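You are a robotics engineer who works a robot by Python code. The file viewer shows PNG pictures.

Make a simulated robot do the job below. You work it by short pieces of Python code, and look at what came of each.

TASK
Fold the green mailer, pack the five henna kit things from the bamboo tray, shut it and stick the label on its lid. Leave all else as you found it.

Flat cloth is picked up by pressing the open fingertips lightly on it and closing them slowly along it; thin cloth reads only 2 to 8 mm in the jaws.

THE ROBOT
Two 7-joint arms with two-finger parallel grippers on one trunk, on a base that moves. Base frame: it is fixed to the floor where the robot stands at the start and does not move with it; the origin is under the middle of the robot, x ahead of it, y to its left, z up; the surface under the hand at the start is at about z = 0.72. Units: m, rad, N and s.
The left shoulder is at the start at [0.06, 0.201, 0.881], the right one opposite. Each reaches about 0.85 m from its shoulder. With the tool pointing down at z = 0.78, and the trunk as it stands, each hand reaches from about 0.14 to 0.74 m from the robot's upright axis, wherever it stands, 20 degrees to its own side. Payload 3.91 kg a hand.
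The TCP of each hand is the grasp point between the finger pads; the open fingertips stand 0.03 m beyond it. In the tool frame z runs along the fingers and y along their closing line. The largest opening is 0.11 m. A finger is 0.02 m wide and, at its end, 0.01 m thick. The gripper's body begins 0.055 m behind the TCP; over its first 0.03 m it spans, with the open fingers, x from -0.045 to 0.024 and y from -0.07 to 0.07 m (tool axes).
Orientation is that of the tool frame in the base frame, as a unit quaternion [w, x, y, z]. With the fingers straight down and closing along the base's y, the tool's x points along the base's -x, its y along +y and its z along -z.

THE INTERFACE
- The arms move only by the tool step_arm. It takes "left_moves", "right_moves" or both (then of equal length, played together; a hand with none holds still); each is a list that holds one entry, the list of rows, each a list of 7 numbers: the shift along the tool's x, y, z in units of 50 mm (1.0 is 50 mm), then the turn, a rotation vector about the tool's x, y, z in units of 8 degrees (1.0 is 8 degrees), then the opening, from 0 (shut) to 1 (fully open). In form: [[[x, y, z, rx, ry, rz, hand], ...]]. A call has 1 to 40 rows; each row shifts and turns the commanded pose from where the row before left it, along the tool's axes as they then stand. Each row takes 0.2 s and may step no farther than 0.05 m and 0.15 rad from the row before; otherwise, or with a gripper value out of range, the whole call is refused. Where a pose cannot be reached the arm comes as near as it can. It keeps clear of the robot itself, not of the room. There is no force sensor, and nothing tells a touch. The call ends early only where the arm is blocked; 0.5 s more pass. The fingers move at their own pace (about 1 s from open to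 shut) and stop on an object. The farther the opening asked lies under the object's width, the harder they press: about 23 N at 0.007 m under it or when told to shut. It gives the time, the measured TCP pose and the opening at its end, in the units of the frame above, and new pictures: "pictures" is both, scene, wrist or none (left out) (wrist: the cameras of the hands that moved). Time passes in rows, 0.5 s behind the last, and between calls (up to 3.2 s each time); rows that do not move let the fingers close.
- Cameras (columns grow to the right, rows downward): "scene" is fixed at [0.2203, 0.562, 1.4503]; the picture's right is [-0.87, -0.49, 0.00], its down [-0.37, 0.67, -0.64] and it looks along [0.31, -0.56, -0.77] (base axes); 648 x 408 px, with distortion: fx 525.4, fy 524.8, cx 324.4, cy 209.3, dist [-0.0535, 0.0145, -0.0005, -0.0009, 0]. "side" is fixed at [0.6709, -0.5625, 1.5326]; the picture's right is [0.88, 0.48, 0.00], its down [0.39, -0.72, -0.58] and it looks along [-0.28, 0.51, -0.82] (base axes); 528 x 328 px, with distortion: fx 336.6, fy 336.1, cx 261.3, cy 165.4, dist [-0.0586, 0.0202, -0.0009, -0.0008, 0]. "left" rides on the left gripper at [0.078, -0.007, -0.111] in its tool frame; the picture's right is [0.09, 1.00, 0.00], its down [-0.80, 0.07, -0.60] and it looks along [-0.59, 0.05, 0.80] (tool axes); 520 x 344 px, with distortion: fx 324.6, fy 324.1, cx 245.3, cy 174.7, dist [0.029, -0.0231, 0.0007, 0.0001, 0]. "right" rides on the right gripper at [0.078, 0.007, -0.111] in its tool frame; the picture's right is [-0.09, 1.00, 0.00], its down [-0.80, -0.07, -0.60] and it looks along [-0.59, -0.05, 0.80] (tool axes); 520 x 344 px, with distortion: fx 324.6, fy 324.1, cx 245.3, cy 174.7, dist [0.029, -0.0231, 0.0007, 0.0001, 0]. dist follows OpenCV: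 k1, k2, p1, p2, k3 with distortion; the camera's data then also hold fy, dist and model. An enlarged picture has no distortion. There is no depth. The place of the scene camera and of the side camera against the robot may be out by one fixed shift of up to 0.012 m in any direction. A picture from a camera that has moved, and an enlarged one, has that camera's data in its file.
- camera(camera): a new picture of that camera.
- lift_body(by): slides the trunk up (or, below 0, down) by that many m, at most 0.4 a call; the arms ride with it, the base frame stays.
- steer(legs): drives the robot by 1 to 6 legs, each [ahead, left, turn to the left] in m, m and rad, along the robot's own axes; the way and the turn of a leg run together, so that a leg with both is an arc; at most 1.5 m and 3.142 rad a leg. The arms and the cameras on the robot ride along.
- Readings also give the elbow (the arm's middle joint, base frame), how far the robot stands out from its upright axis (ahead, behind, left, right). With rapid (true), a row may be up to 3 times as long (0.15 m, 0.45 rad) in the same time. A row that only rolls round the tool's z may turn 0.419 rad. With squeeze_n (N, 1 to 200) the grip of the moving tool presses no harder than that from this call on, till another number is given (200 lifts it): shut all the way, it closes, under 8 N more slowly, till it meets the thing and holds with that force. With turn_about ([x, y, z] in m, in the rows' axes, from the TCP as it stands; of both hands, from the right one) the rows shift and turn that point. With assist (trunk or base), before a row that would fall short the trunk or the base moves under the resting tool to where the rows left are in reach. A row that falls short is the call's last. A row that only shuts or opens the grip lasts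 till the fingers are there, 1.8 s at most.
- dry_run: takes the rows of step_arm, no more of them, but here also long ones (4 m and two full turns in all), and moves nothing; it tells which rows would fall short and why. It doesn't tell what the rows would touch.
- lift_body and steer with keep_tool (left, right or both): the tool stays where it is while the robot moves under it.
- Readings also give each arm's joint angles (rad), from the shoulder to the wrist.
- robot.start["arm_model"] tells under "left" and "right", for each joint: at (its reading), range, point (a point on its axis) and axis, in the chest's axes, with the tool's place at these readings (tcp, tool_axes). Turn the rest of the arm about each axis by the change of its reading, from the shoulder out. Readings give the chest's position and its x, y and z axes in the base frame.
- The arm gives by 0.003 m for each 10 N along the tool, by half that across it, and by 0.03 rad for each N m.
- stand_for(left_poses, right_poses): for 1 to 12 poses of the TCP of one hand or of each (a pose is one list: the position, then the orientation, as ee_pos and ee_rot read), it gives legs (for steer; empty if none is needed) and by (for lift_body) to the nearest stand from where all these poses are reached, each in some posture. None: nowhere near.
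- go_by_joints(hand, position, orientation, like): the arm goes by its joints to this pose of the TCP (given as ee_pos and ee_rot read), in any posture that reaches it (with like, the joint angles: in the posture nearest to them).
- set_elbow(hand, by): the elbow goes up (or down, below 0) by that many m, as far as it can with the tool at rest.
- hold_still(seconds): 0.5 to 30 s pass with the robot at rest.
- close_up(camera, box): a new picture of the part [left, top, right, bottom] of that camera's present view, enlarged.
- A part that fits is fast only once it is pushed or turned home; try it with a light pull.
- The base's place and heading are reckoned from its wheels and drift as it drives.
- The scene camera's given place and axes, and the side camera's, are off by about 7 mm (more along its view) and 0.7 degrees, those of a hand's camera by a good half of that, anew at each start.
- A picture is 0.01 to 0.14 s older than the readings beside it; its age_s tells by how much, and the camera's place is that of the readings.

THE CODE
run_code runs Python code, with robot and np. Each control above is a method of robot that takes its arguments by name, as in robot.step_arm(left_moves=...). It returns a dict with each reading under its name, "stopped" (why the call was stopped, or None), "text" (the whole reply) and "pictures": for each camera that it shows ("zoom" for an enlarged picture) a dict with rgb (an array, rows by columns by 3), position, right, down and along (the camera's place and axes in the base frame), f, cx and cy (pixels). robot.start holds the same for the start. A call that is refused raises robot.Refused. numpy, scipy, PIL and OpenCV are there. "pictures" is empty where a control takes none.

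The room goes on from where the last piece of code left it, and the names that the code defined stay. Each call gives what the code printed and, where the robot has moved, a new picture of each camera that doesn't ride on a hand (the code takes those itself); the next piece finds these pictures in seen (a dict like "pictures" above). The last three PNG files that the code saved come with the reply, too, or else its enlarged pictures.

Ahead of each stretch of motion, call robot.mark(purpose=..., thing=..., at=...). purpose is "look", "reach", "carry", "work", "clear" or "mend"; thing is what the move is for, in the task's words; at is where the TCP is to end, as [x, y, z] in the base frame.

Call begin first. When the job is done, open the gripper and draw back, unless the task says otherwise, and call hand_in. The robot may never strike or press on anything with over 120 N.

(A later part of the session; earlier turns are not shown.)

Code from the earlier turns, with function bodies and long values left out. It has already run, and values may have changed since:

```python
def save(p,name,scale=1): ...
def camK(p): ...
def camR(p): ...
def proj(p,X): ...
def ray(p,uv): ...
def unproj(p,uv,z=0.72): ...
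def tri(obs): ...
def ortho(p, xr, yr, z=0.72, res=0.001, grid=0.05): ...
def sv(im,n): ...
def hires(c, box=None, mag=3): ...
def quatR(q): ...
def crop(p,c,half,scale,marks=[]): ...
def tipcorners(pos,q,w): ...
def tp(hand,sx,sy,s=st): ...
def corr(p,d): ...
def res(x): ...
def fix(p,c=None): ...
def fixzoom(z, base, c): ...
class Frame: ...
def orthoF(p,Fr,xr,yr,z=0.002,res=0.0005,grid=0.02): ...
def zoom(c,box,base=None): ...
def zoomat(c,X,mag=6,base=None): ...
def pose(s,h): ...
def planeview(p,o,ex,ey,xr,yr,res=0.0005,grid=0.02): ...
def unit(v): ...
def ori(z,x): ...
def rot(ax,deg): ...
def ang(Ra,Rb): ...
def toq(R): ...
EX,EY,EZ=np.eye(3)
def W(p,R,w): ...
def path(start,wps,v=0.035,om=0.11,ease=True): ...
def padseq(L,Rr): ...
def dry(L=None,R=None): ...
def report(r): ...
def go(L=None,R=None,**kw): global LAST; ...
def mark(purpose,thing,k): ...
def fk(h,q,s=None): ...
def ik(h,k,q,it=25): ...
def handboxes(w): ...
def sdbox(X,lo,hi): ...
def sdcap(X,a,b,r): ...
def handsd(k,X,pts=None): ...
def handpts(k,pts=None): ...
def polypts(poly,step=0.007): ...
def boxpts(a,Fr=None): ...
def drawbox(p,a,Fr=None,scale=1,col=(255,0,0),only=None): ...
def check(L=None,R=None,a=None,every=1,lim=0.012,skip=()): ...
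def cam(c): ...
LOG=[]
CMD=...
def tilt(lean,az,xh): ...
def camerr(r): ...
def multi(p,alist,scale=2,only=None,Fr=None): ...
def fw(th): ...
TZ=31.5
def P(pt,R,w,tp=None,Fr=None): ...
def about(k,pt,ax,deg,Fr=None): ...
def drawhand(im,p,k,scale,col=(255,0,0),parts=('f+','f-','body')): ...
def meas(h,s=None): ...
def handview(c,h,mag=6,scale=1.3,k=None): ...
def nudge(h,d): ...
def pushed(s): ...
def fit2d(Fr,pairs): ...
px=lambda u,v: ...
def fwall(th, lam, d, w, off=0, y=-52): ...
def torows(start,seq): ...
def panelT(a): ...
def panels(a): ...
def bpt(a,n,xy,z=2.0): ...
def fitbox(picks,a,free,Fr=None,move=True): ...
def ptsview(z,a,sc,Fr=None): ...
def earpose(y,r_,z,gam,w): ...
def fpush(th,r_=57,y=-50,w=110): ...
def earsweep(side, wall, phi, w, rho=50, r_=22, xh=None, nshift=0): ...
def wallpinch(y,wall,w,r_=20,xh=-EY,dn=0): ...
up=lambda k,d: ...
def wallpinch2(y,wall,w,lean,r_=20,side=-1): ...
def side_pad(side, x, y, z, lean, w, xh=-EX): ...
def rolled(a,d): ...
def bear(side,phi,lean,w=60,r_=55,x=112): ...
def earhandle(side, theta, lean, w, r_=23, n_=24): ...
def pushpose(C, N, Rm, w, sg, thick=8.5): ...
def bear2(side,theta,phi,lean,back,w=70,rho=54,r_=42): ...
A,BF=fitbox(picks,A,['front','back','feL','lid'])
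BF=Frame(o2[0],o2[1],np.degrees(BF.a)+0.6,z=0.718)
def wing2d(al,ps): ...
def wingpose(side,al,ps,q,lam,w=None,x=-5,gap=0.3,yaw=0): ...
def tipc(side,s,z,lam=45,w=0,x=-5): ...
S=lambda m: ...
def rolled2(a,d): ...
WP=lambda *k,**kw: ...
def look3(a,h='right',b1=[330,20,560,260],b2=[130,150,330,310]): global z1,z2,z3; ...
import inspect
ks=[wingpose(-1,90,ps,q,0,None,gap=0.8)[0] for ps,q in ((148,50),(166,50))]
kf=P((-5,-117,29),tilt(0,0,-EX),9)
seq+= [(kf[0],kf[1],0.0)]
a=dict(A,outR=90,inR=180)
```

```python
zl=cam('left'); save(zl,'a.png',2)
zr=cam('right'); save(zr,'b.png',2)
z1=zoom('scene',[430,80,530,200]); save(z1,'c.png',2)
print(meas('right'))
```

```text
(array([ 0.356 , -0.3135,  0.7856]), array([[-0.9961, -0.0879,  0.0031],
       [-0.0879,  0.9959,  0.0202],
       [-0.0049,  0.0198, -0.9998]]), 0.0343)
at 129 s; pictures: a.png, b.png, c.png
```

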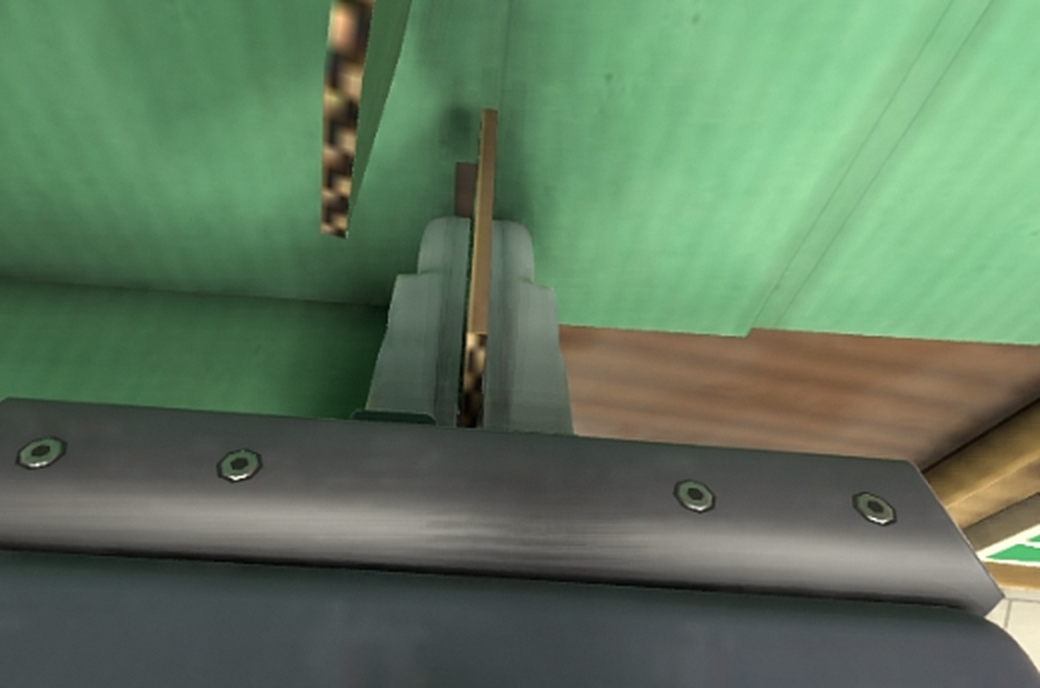

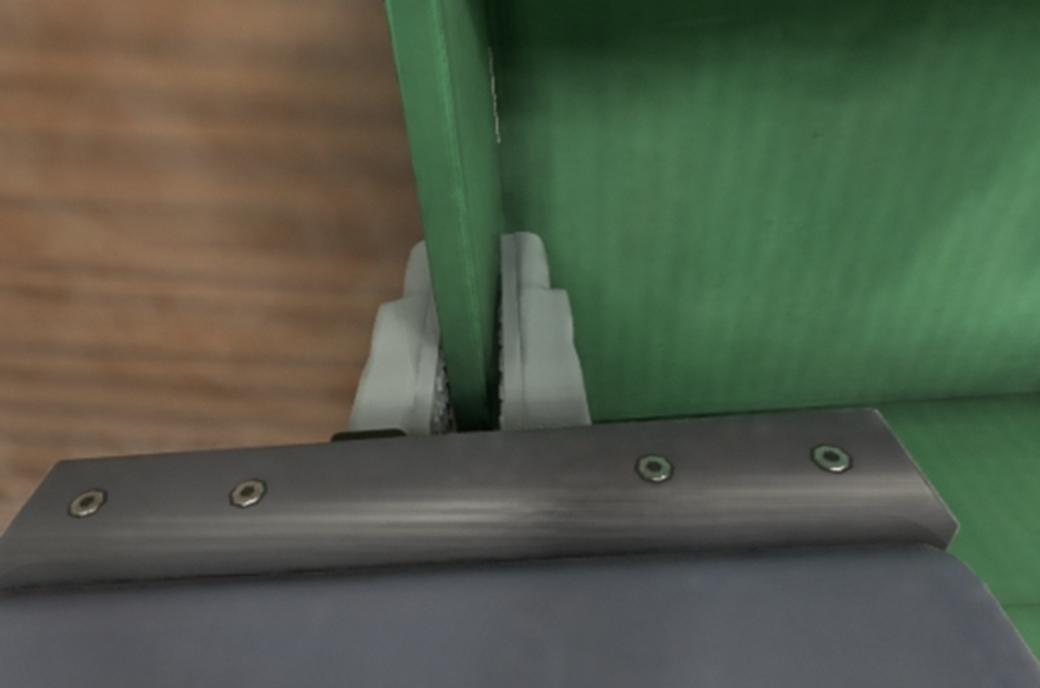

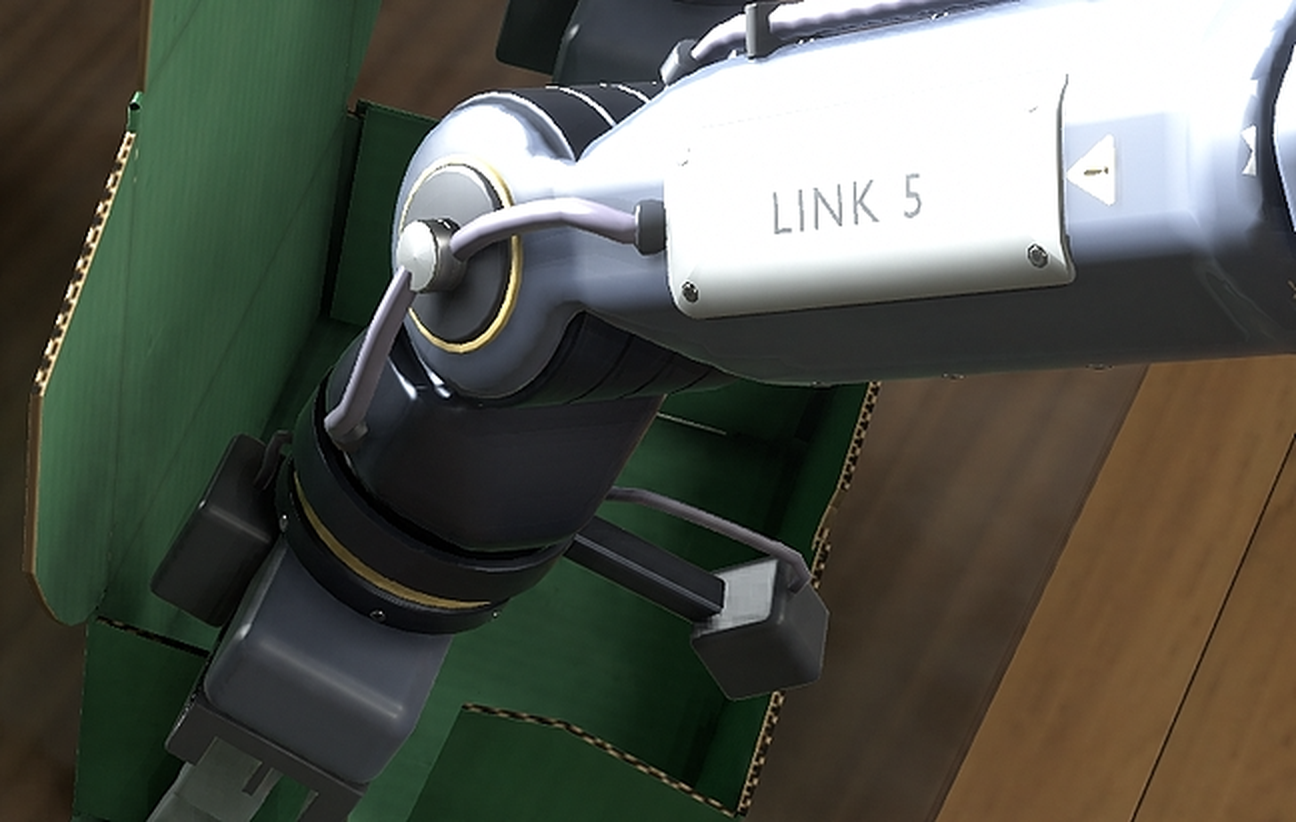

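```python
r=robot.hold_still(seconds=0.5); print(r['text'][:1500])
print([k for k in r.keys()])
zr=cam('right'); save(zr,'b.png',2)
```

```text
time: 129.2
left_ee_pos: [0.3802, -0.0825, 0.758]
left_ee_rot: [0.137, -0.035, 0.99, 0.006]
left_width: 0.0024
left_joint angles: [-0.778, 0.826, -0.361, 1.651, -0.314, 0.66, 0.801]
left_elbow: [0.1197, 0.0382, 1.1543]
right_ee_pos: [0.3555, -0.32, 0.7786]
right_ee_rot: [-0.001, -0.042, 0.999, 0.0]
right_width: 0.0087
right_joint angles: [-0.372, 0.55, -0.513, 1.707, -0.113, 0.923, -0.087]
right_elbow: [0.1061, -0.3197, 1.1763]
trunk travel left (down, up): [-0.325, 0.265]
robot x, y, heading: [-0.1193, -0.0794, 0.001]
stands out: [0.527, 0.287, 0.298, 0.3]
chest position: [-0.1171, -0.0806, 0.8808]
chest axes: [[1.0, 0.0024, -0.0016], [-0.0024, 1.0, 0.0008], [0.0016, -0.0008, 1.0]]
['stopped', 'text', 'time', 'left_ee_pos', 'left_ee_rot', 'left_width', 'left_joint angles', 'left_elbow', 'right_ee_pos', 'right_ee_rot', 'right_width', 'right_joint angles', 'right_elbow', 'trunk travel left (down, up)', 'robot x, y, heading', 'stands out', 'chest position', 'chest axes', 'pictures']
at 129 s; pictures: scene, side, b.png
```

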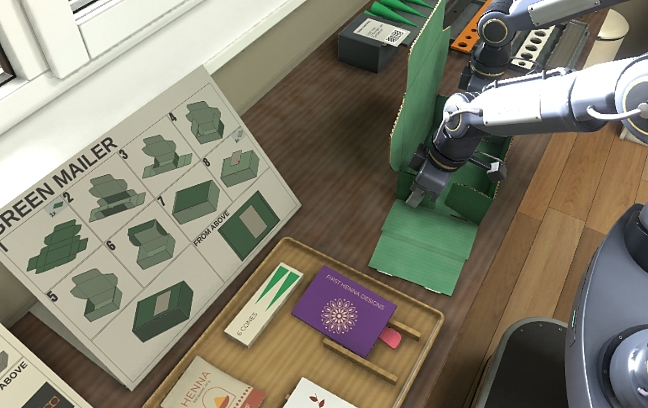

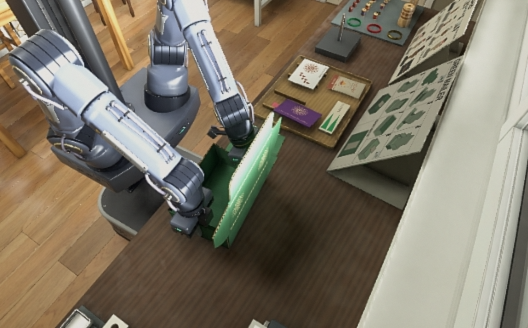

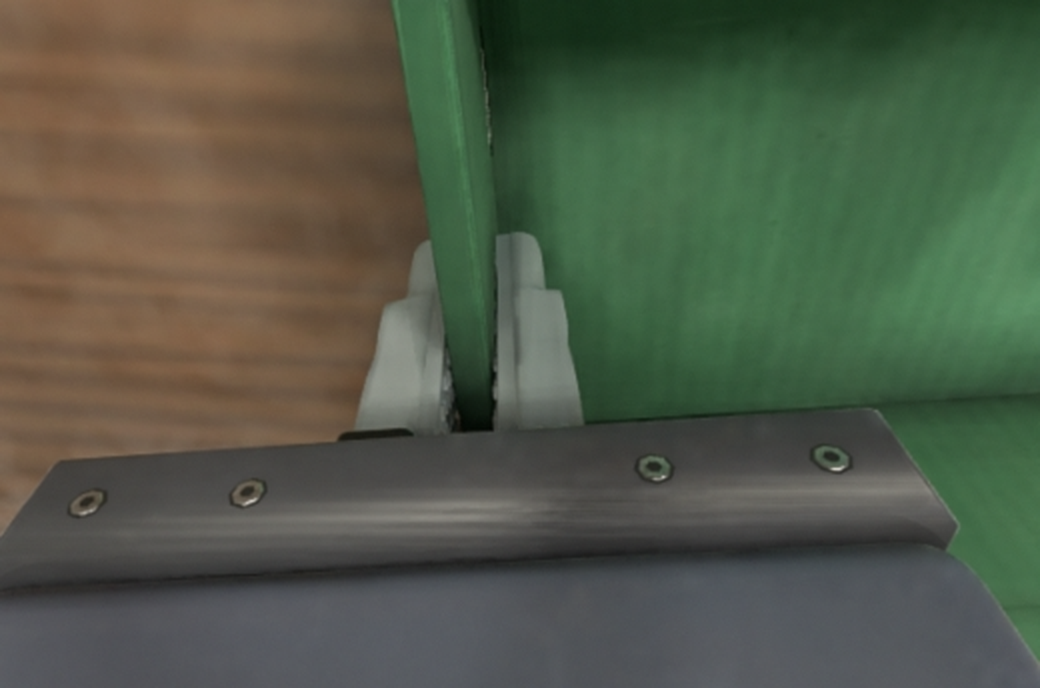

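```python
LAST=r
print(type(LOG), LOG[-1] if isinstance(LOG,list) else '')
z=zoom('right',[200,0,290,120]); save(z,'a.png',2)
z1=zoom('scene',[465,120,525,170]); save(z1,'b.png',2)
z2=zoom('side',[150,170,260,260]); save(z2,'c.png',2)
```

```text
<class 'list'> ({'left': (array([ 0.3798, -0.0833,  0.7541]), array([[-0.9613, -0.0722,  0.266 ],
       [-0.0677,  0.9974,  0.0261],
       [-0.2672,  0.0071, -0.9636]]), 0.0), 'right': (array([ 0.3538, -0.304 ,  0.8015]), array([[-0.9968, -0.0797, -0.0056],
       [-0.0799,  0.9944,  0.0695],
       [ 0.    ,  0.0698, -0.9976]]), 0.04693920960412067)}, {'right_moves': [[[-3.6102243745902425e-16, -0.062486816102113714, 0.18225680207086584, 0.4518871118766988, -1.6608560949642767e-17, 1.0174897447552675e-16, 0.3434890030413746], [8.558198479637031e-16, -0.11559041524792546, 0.1579426056989737, 0.048112888123301625, -2.965460118330463e-18, -1.4485521277694942e-16, 0.23145702135481738], [-1.0856660892458766e-15, -0.1591543085298425, 0.11479152895479627, 0.0, 0.0, 0.0, 0.08181818181818182], [0.0, 0.0, -2.220446049250313e-15, 0.0, 0.0, 9.92335063605782e-17, 0.0]]]}, {'stopped': None, 'text': "time: 125.7\nleft_ee_pos: [0.3787, -0.0851, 0.7571]\nleft_ee_rot: [0.137, -0.031, 0.99, 0.004]\nleft_width: 0.0024\nleft_joint angles: [-0.777, 0.829, -0.356, 1.648, -0.312, 0.66, 0.794]\nleft_elbow: [0.1161, 0.0404, 1.1536]\nright_ee_pos: [0.356, -0.3135, 0.7856]\nright_ee_rot: [0.002, -0.044, 0.999, 0.01]\nright_width: 0.0343\nright_joint angles: [-0.374, 0.541, -0.501, 1.698, -0.096, 0.935, -0.094]\nright_elbow: [0.1045, -0.3216, 1.1716]\nright joints allow a turn about the tool's z of: [3.84, -3.316]\ntrunk travel left (down, up): [-0.325, 0.265]\nrobot x, y, heading: [-0.1193, -0.0794, 0.001]\nstands out: [0.526, 0.287, 0.299, 0.294]\nchest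 position: [-0.119, -0.0796, 0.8806]\nchest axes: [[1.0, 0.0024, -0.0008], [-0.0024, 1.0, -0.0005], [0.0008, 0.0005, 1.0]]", 'time': 125.7, 'left_ee_pos': [0.3787, -0.0851, 0.7571], 'left_ee_rot': [0.137, -0.031, 0.99, 0.004], 'left_width': 0.0024, 'left_joint angles': [-0.777, 0.829, -0.356, 1.648, -0.312, 0.66, 0.794], 'left_elbow': [0.1161, 0.0404, 1.1536], 'right_ee_pos': [0.356, -0.3135, 0.7856], 'right_ee_rot': [0.002, -0.044, 0.999, 0.01], 'right_width': 0.0343, 'right_joint angles': [-0.374, 0.541, -0.501, 1.698, -0.096, 0.935, -0.094], 'right_elbow': [0.1045, -0.3216, 1.1716], "right joints allow a turn about the tool's z of": [3.84, -3.316], 'trunk travel left (down, up)': [-0.325, 0.265], 'robot x, y, heading': [-0.1193, -0.0794, 0.001], 'stands out': [0.526, 0.287, 0.299, 0.294], 'chest position': [-0.119, -0.0796, 0.8806], 'chest axes': [[1.0, 0.0024, -0.0008], [-0.0024, 1.0, -0.0005], [0.0008, 0.0005, 1.0]]})
at 129 s; pictures: a.png, b.png, c.png
```

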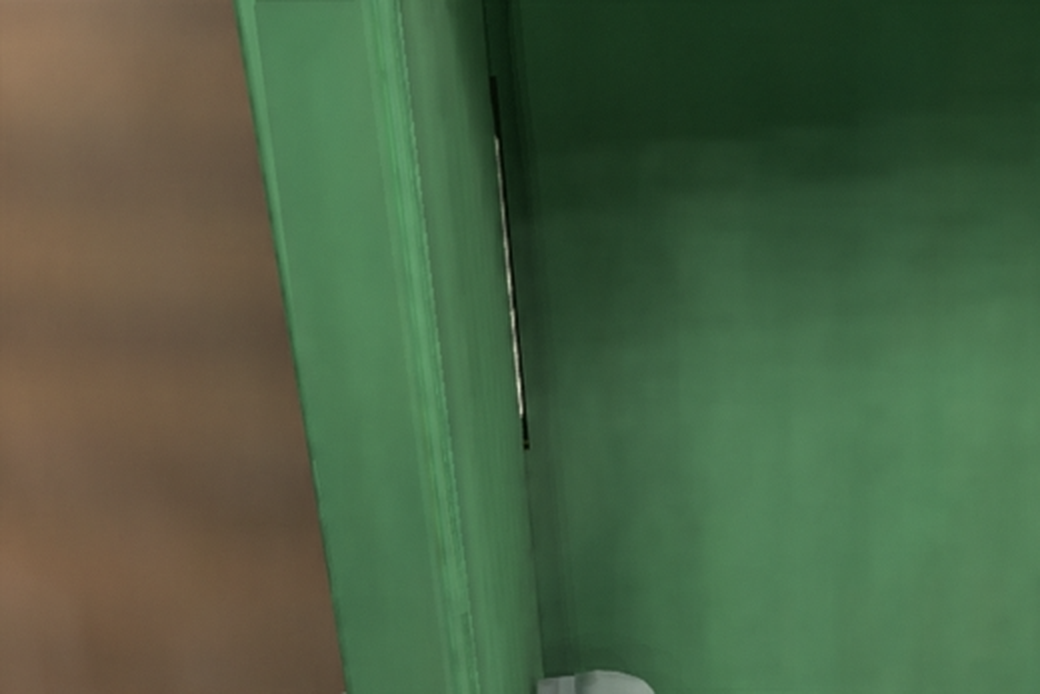

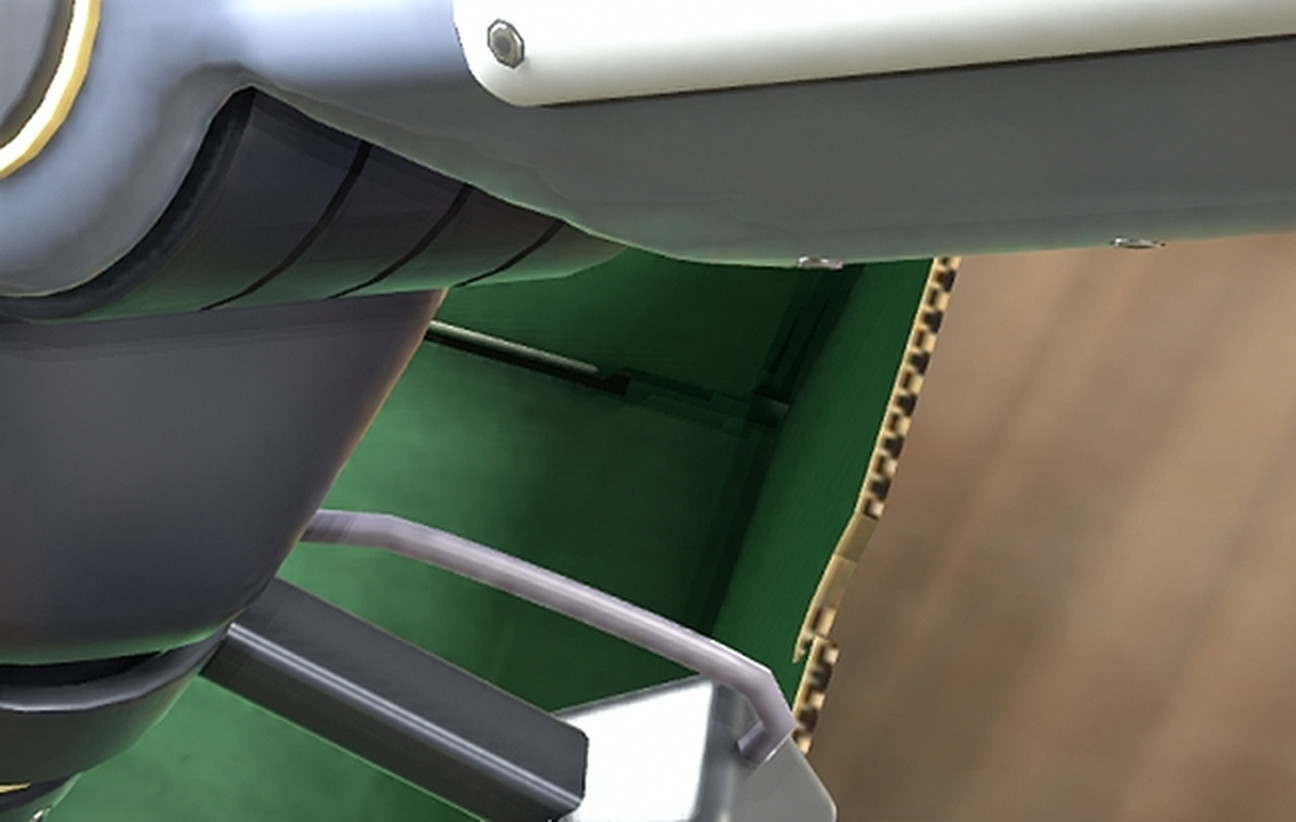

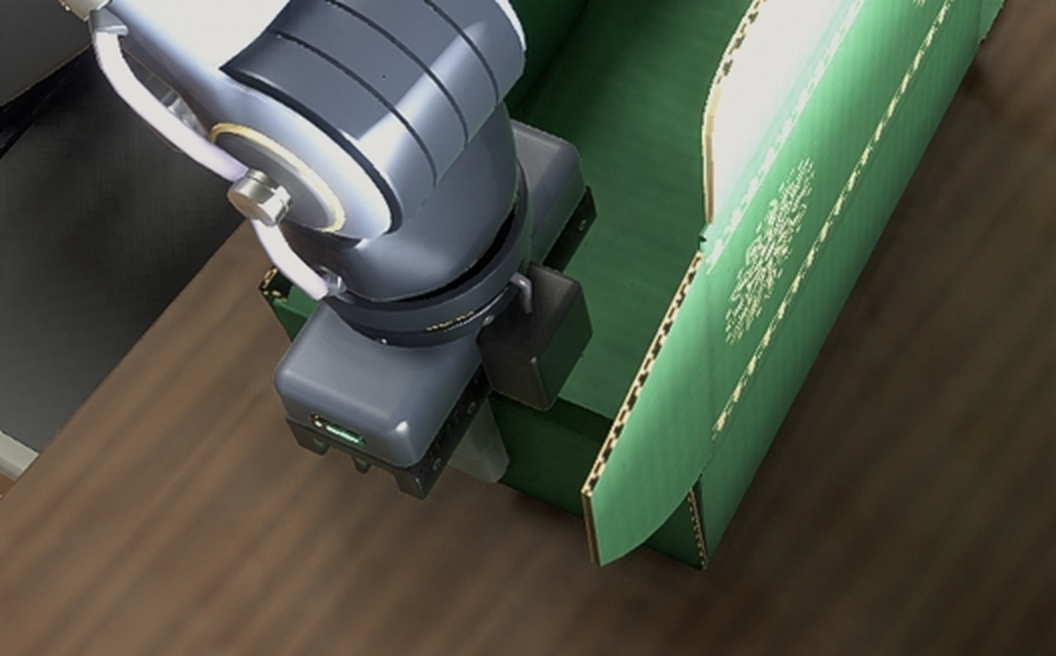

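```python
a=dict(A,outR=90,inR=180,front=86,feR=90)
z1=zoom('scene',[350,130,530,310]); sv(drawbox(z1,a,scale=2),'a.png')
z2=zoom('side',[150,100,300,270]); sv(drawbox(z2,a,scale=3),'b.png')
z3=cam('right'); sv(drawbox(z3,a,scale=2),'c.png')
def toppress(side,xc,th,dz,w):
    # body's edge (tool x=24, 85 from the tips) on the wall's top at box x=xc
    Rm=tilt(th,180,-EX)
    return P((xc,side*117,81.5-dz),Rm,w,(24,0,TZ-85))
for xc in (-45,-25):
    k=toppress(-1,xc,28,6,0); print(np.round(BF.l(k[0]+k[1]@[0,0,TZ/1000])*1000,1))
    seq=path(CMD['right'],[k],v=0.02); dry(None,seq)
```

```text
[  16.1 -117.    11.7]
dry 5 rows: every row is in reach
[  36.1 -117.    11.7]
dry 5 rows: every row is in reach
at 129 s; pictures: scene, side, a.png, b.png, c.png
```

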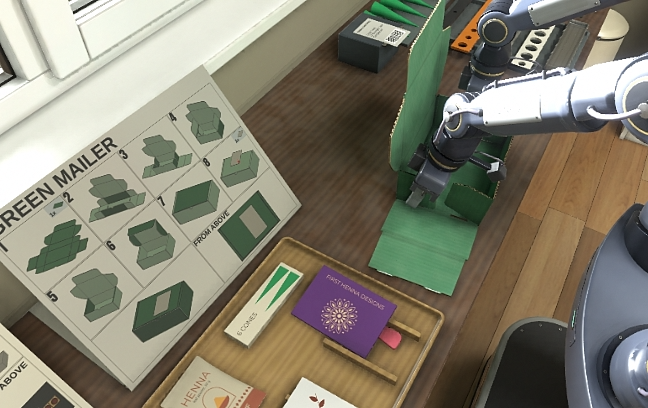

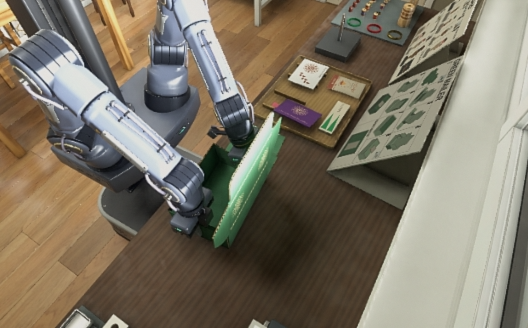

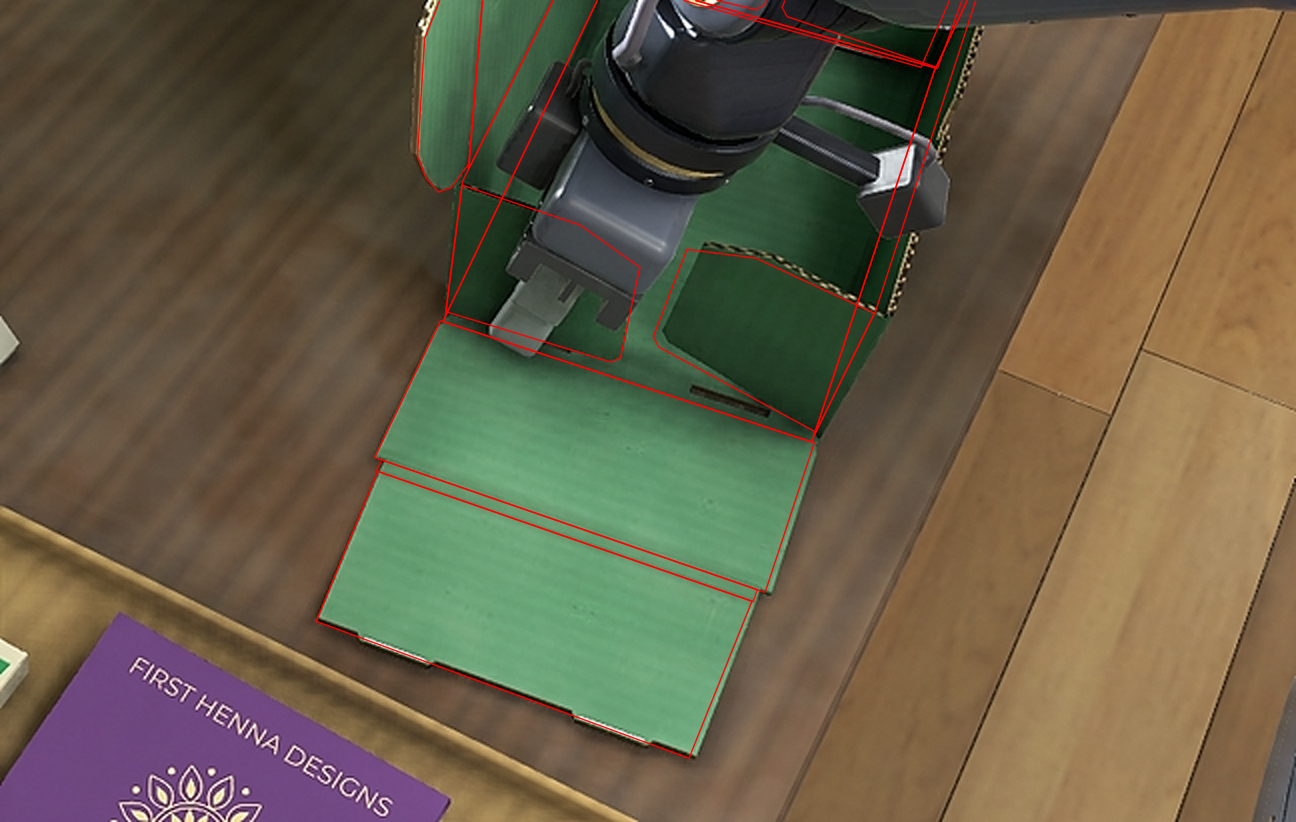

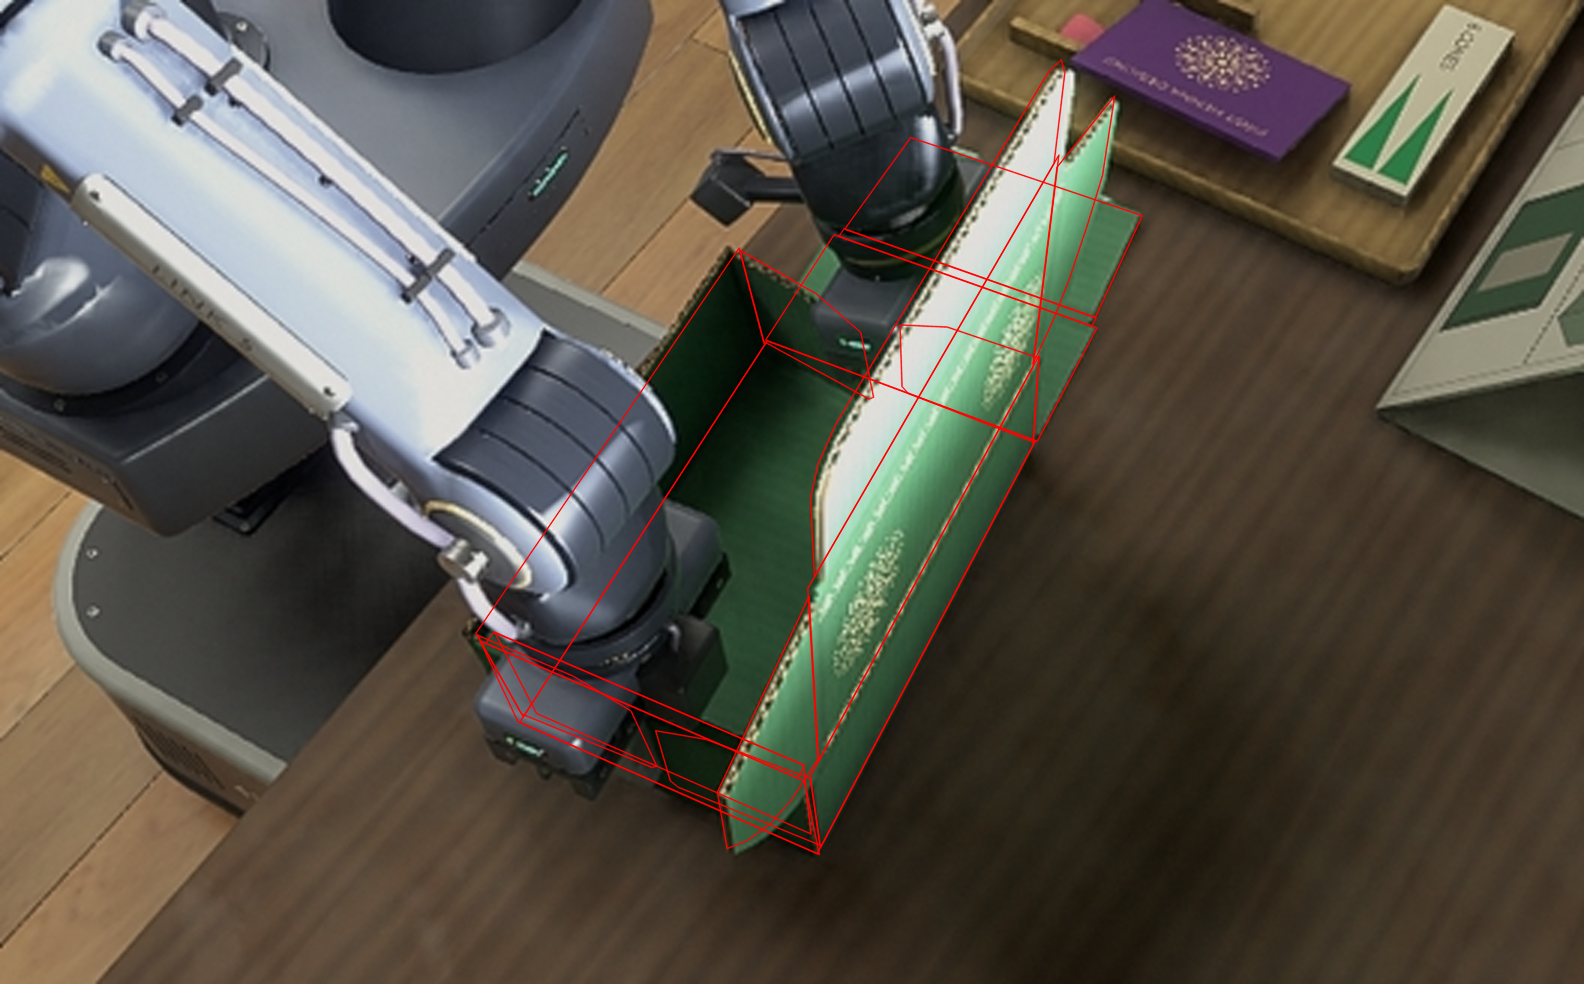

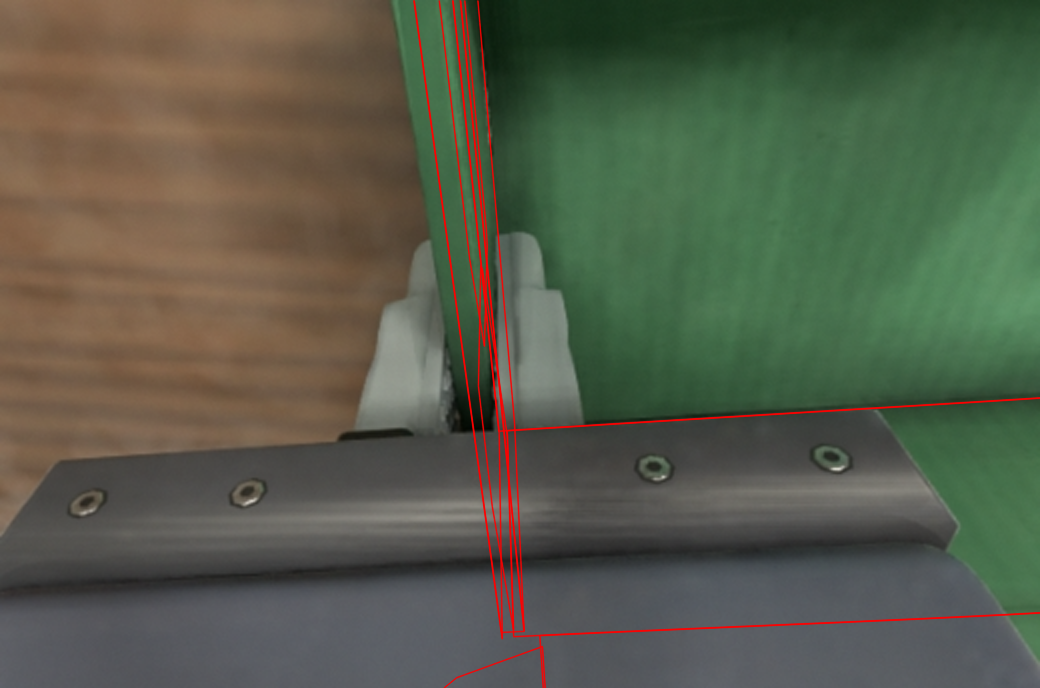

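```python
k=toppress(-1,-38,28,7,0)
k1=toppress(-1,-38,28,-5,0)
seq=path(CMD['right'],[k1,k],v=0.012); seq+= [k]*2
print(len(seq))
mark('work','right side wall of the green mailer',k)
go(None,seq,squeeze_n=5)
z3=cam('right'); sv(drawbox(z3,a,scale=2),'c.png')
z1=zoom('scene',[465,120,525,170]); save(z1,'b.png',2)
z2=zoom('side',[150,170,260,260]); save(z2,'a.png',2)
```

```text
8
left tip(box mm) [ 46.4 119.7  11.1] err mm [-0.4  2.6  3.8] err deg [-0.3 -0.5  0.3] w 2.4 q [-0.78  0.83 -0.37  1.65 -0.31  0.66  0.8 ]
right tip(box mm) [  22.1 -116.4   19.6] err mm [0.2 0.4 7.8] err deg [0.2 1.  0.3] w 12.0 q [-0.35  0.44 -0.5   2.03 -0.16  0.22 -0.08]
t 130.8 stopped None chest z 0.8812
at 131 s; pictures: scene, side, c.png, b.png, a.png
```

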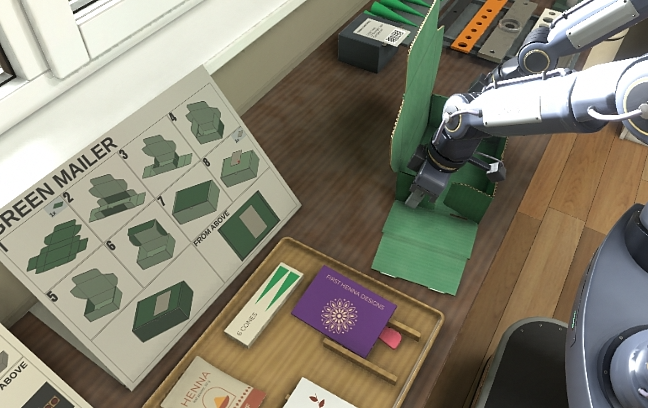

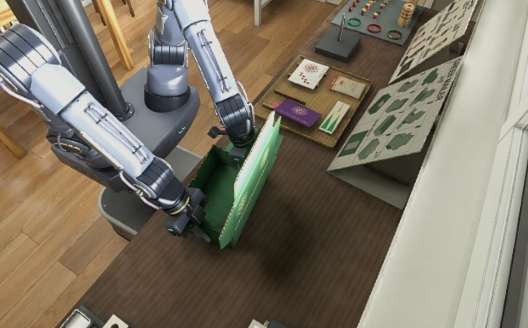

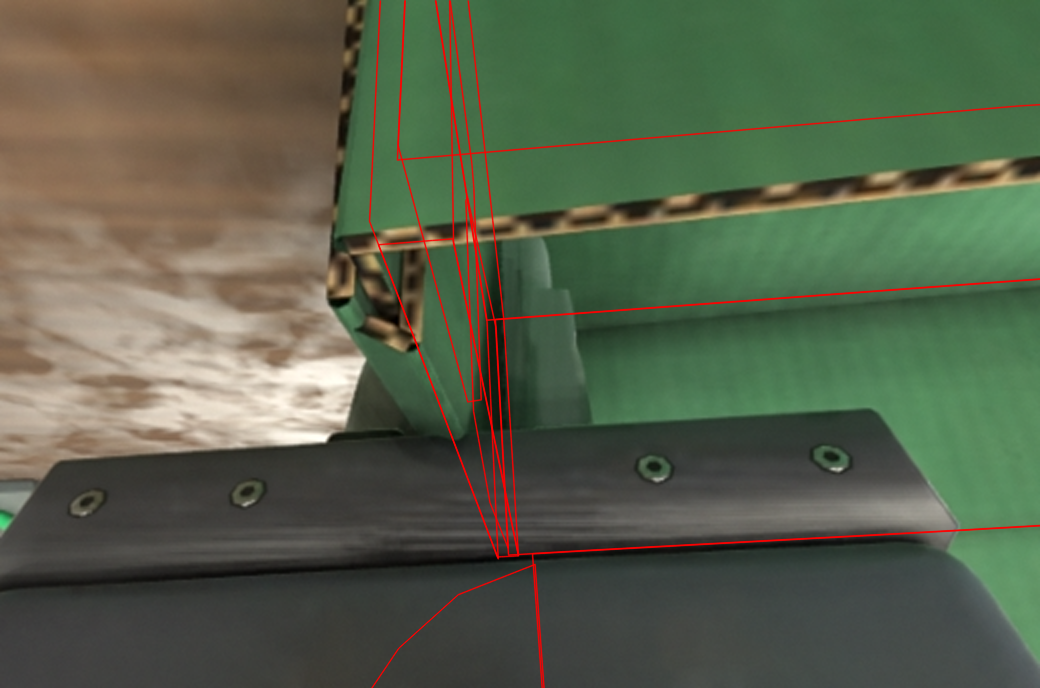

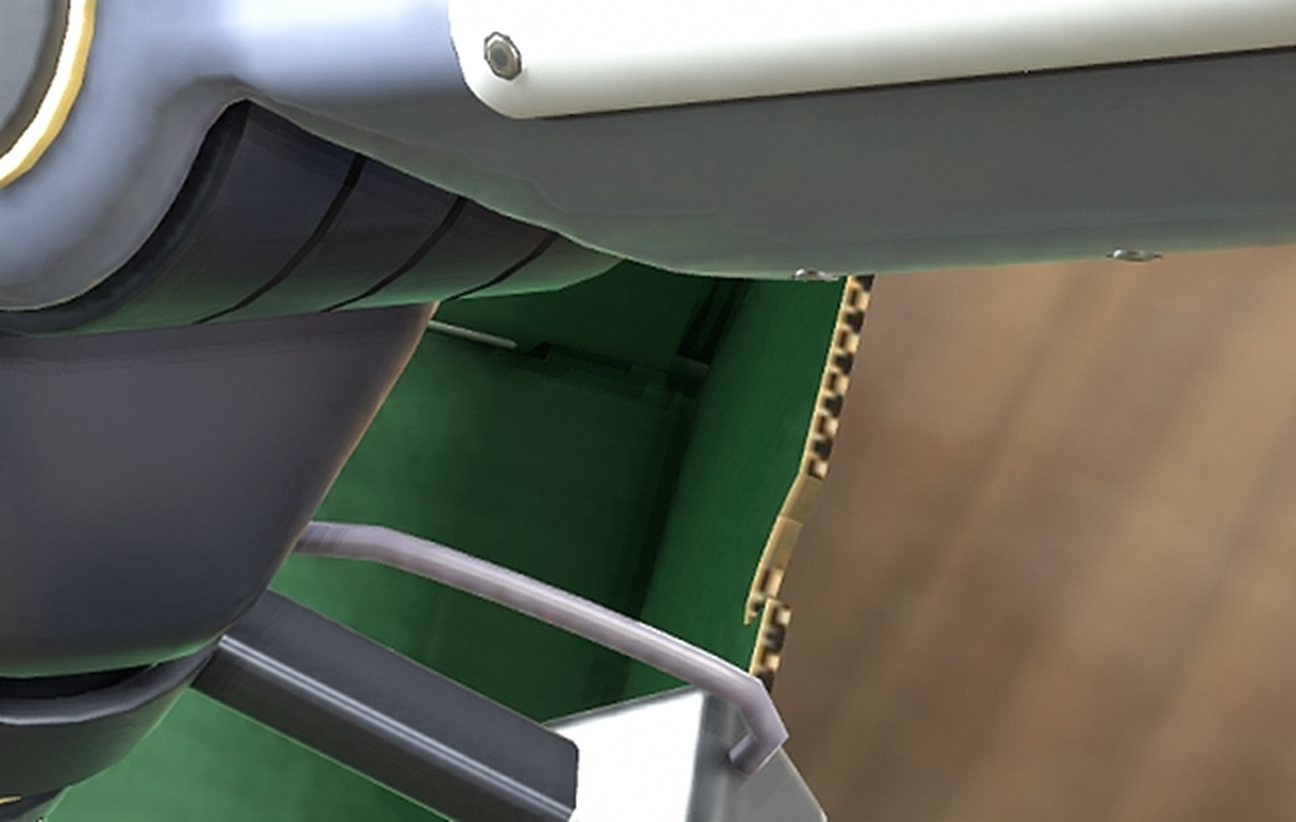

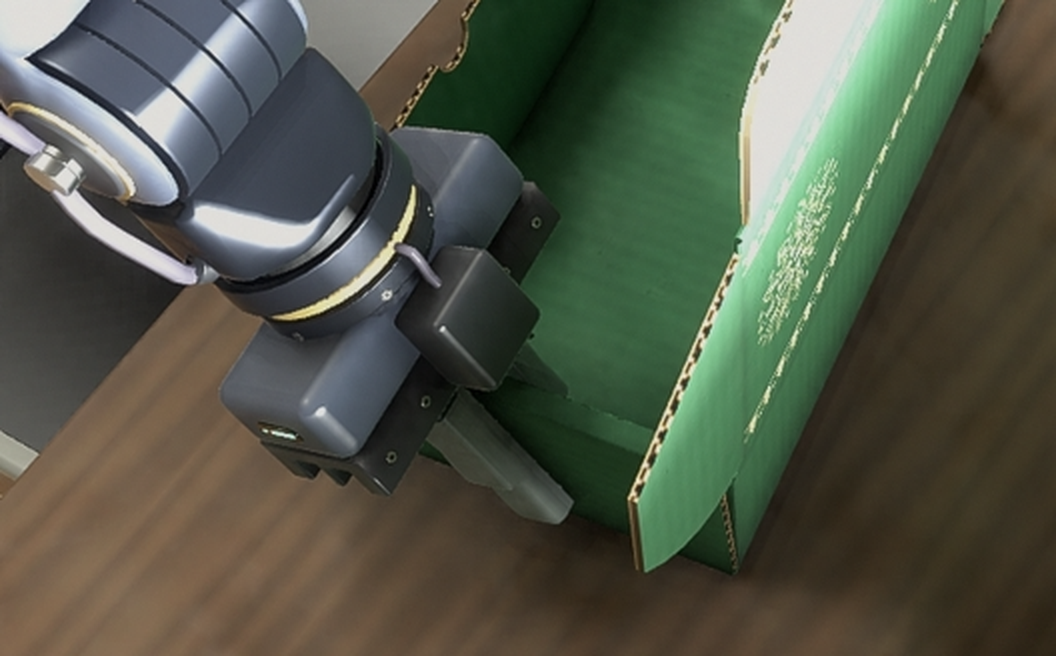

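```python
k=CMD['right']
mark('work','right side wall of the green mailer',k)
go(None,[k]*5,squeeze_n=200)
z3=cam('right'); save(z3,'c.png',2)
z1=zoom('scene',[465,120,525,170]); save(z1,'b.png',2)
```

```text
left tip(box mm) [ 46.4 119.6  11.1] err mm [-0.4  2.5  3.8] err deg [-0.3 -0.5  0.3] w 2.4 q [-0.78  0.83 -0.37  1.65 -0.31  0.66  0.8 ]
right tip(box mm) [  21.4 -117.5   19.2] err mm [-0.6 -1.   7.4] err deg [0.5 1.  0.7] w 9.5 q [-0.33  0.43 -0.49  2.03 -0.16  0.22 -0.09]
t 132.5 stopped None chest z 0.881
at 133 s; pictures: scene, side, c.png, b.png
```

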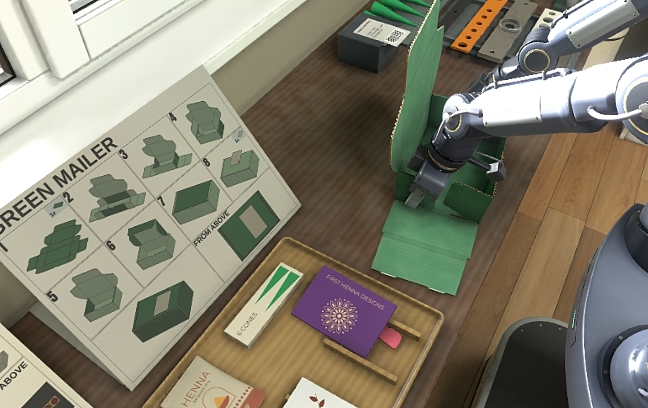

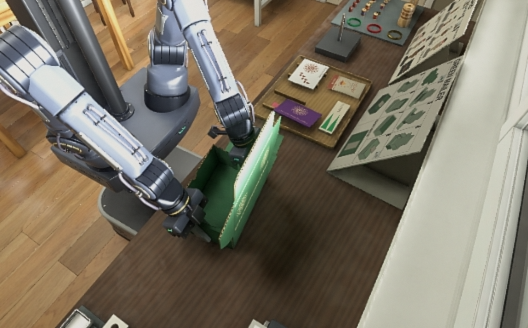

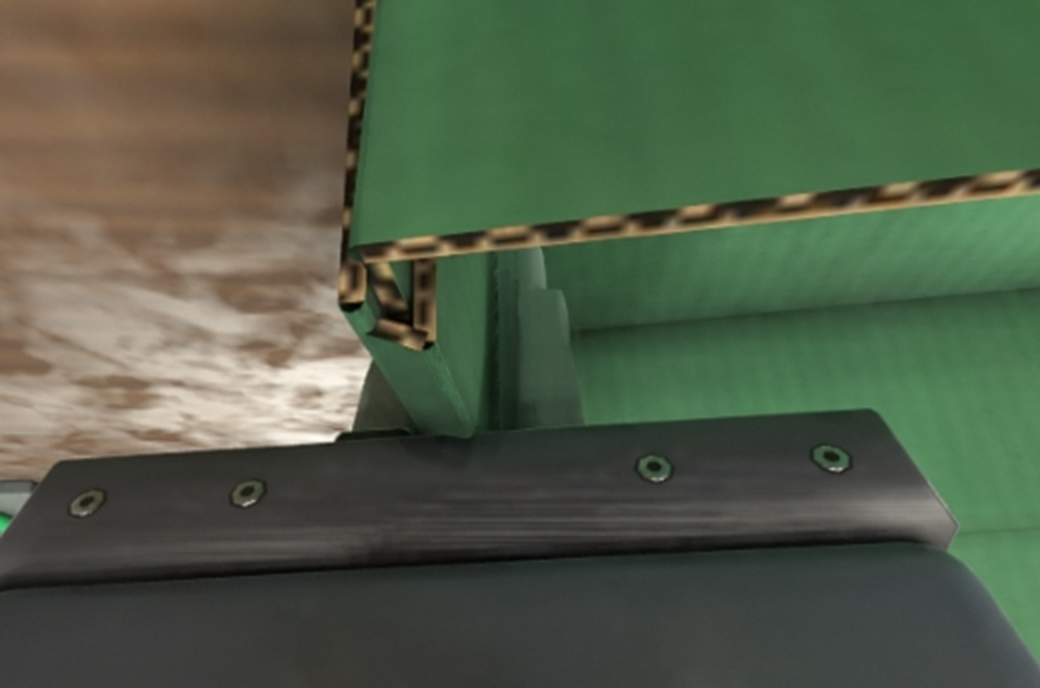

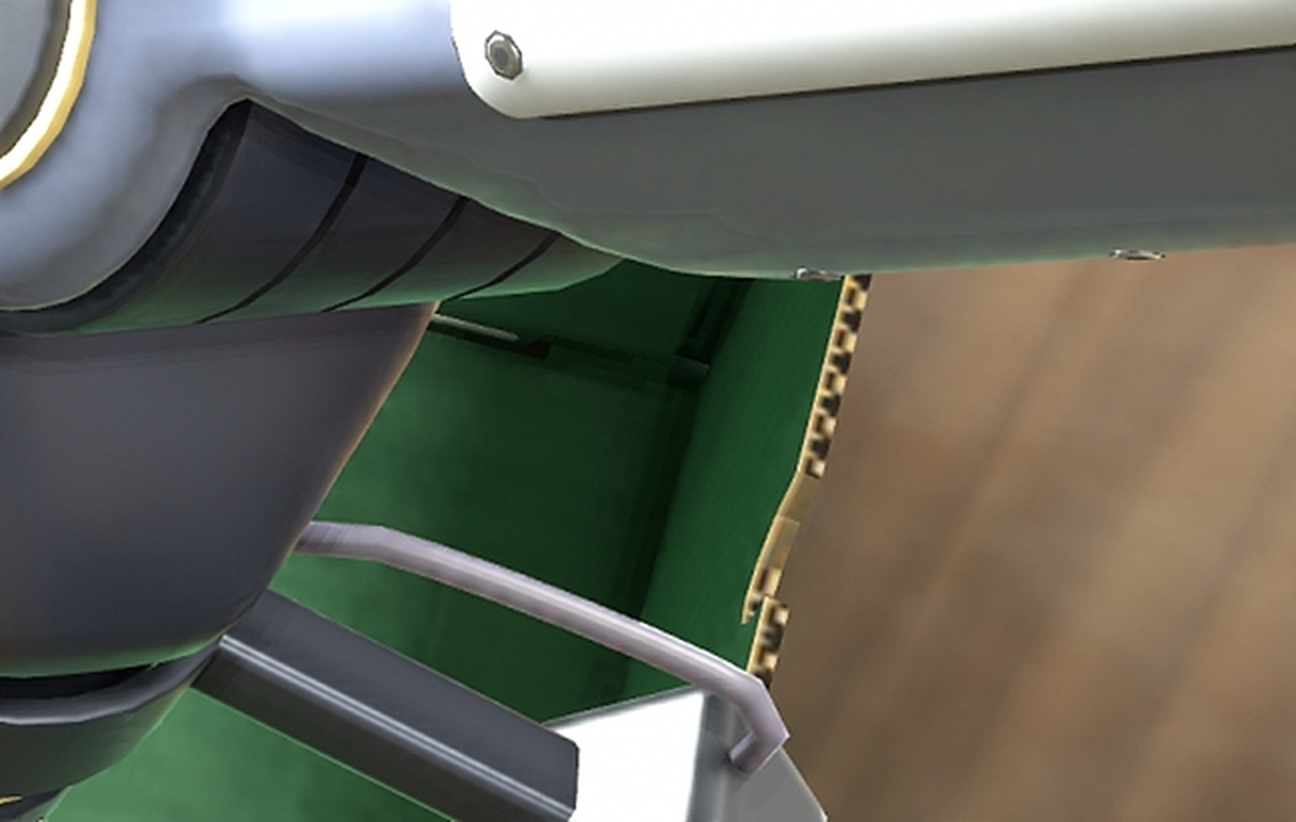

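```python
z=zoom('right',[150,100,270,225]); save(z,'a.png',2)
zc=zoom('scene',[480,130,500,150]); save(zc,'b.png',2)
z2=zoom('side',[185,215,240,255]); save(z2,'c.png',2)
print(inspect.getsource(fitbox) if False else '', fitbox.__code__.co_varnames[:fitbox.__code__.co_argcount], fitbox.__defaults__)
for n,v in panels.items() if isinstance(panels,dict) else []: print(n,v)
print(type(panels))
```

```text
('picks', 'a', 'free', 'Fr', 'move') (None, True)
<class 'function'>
at 133 s; pictures: a.png, b.png, c.png
```

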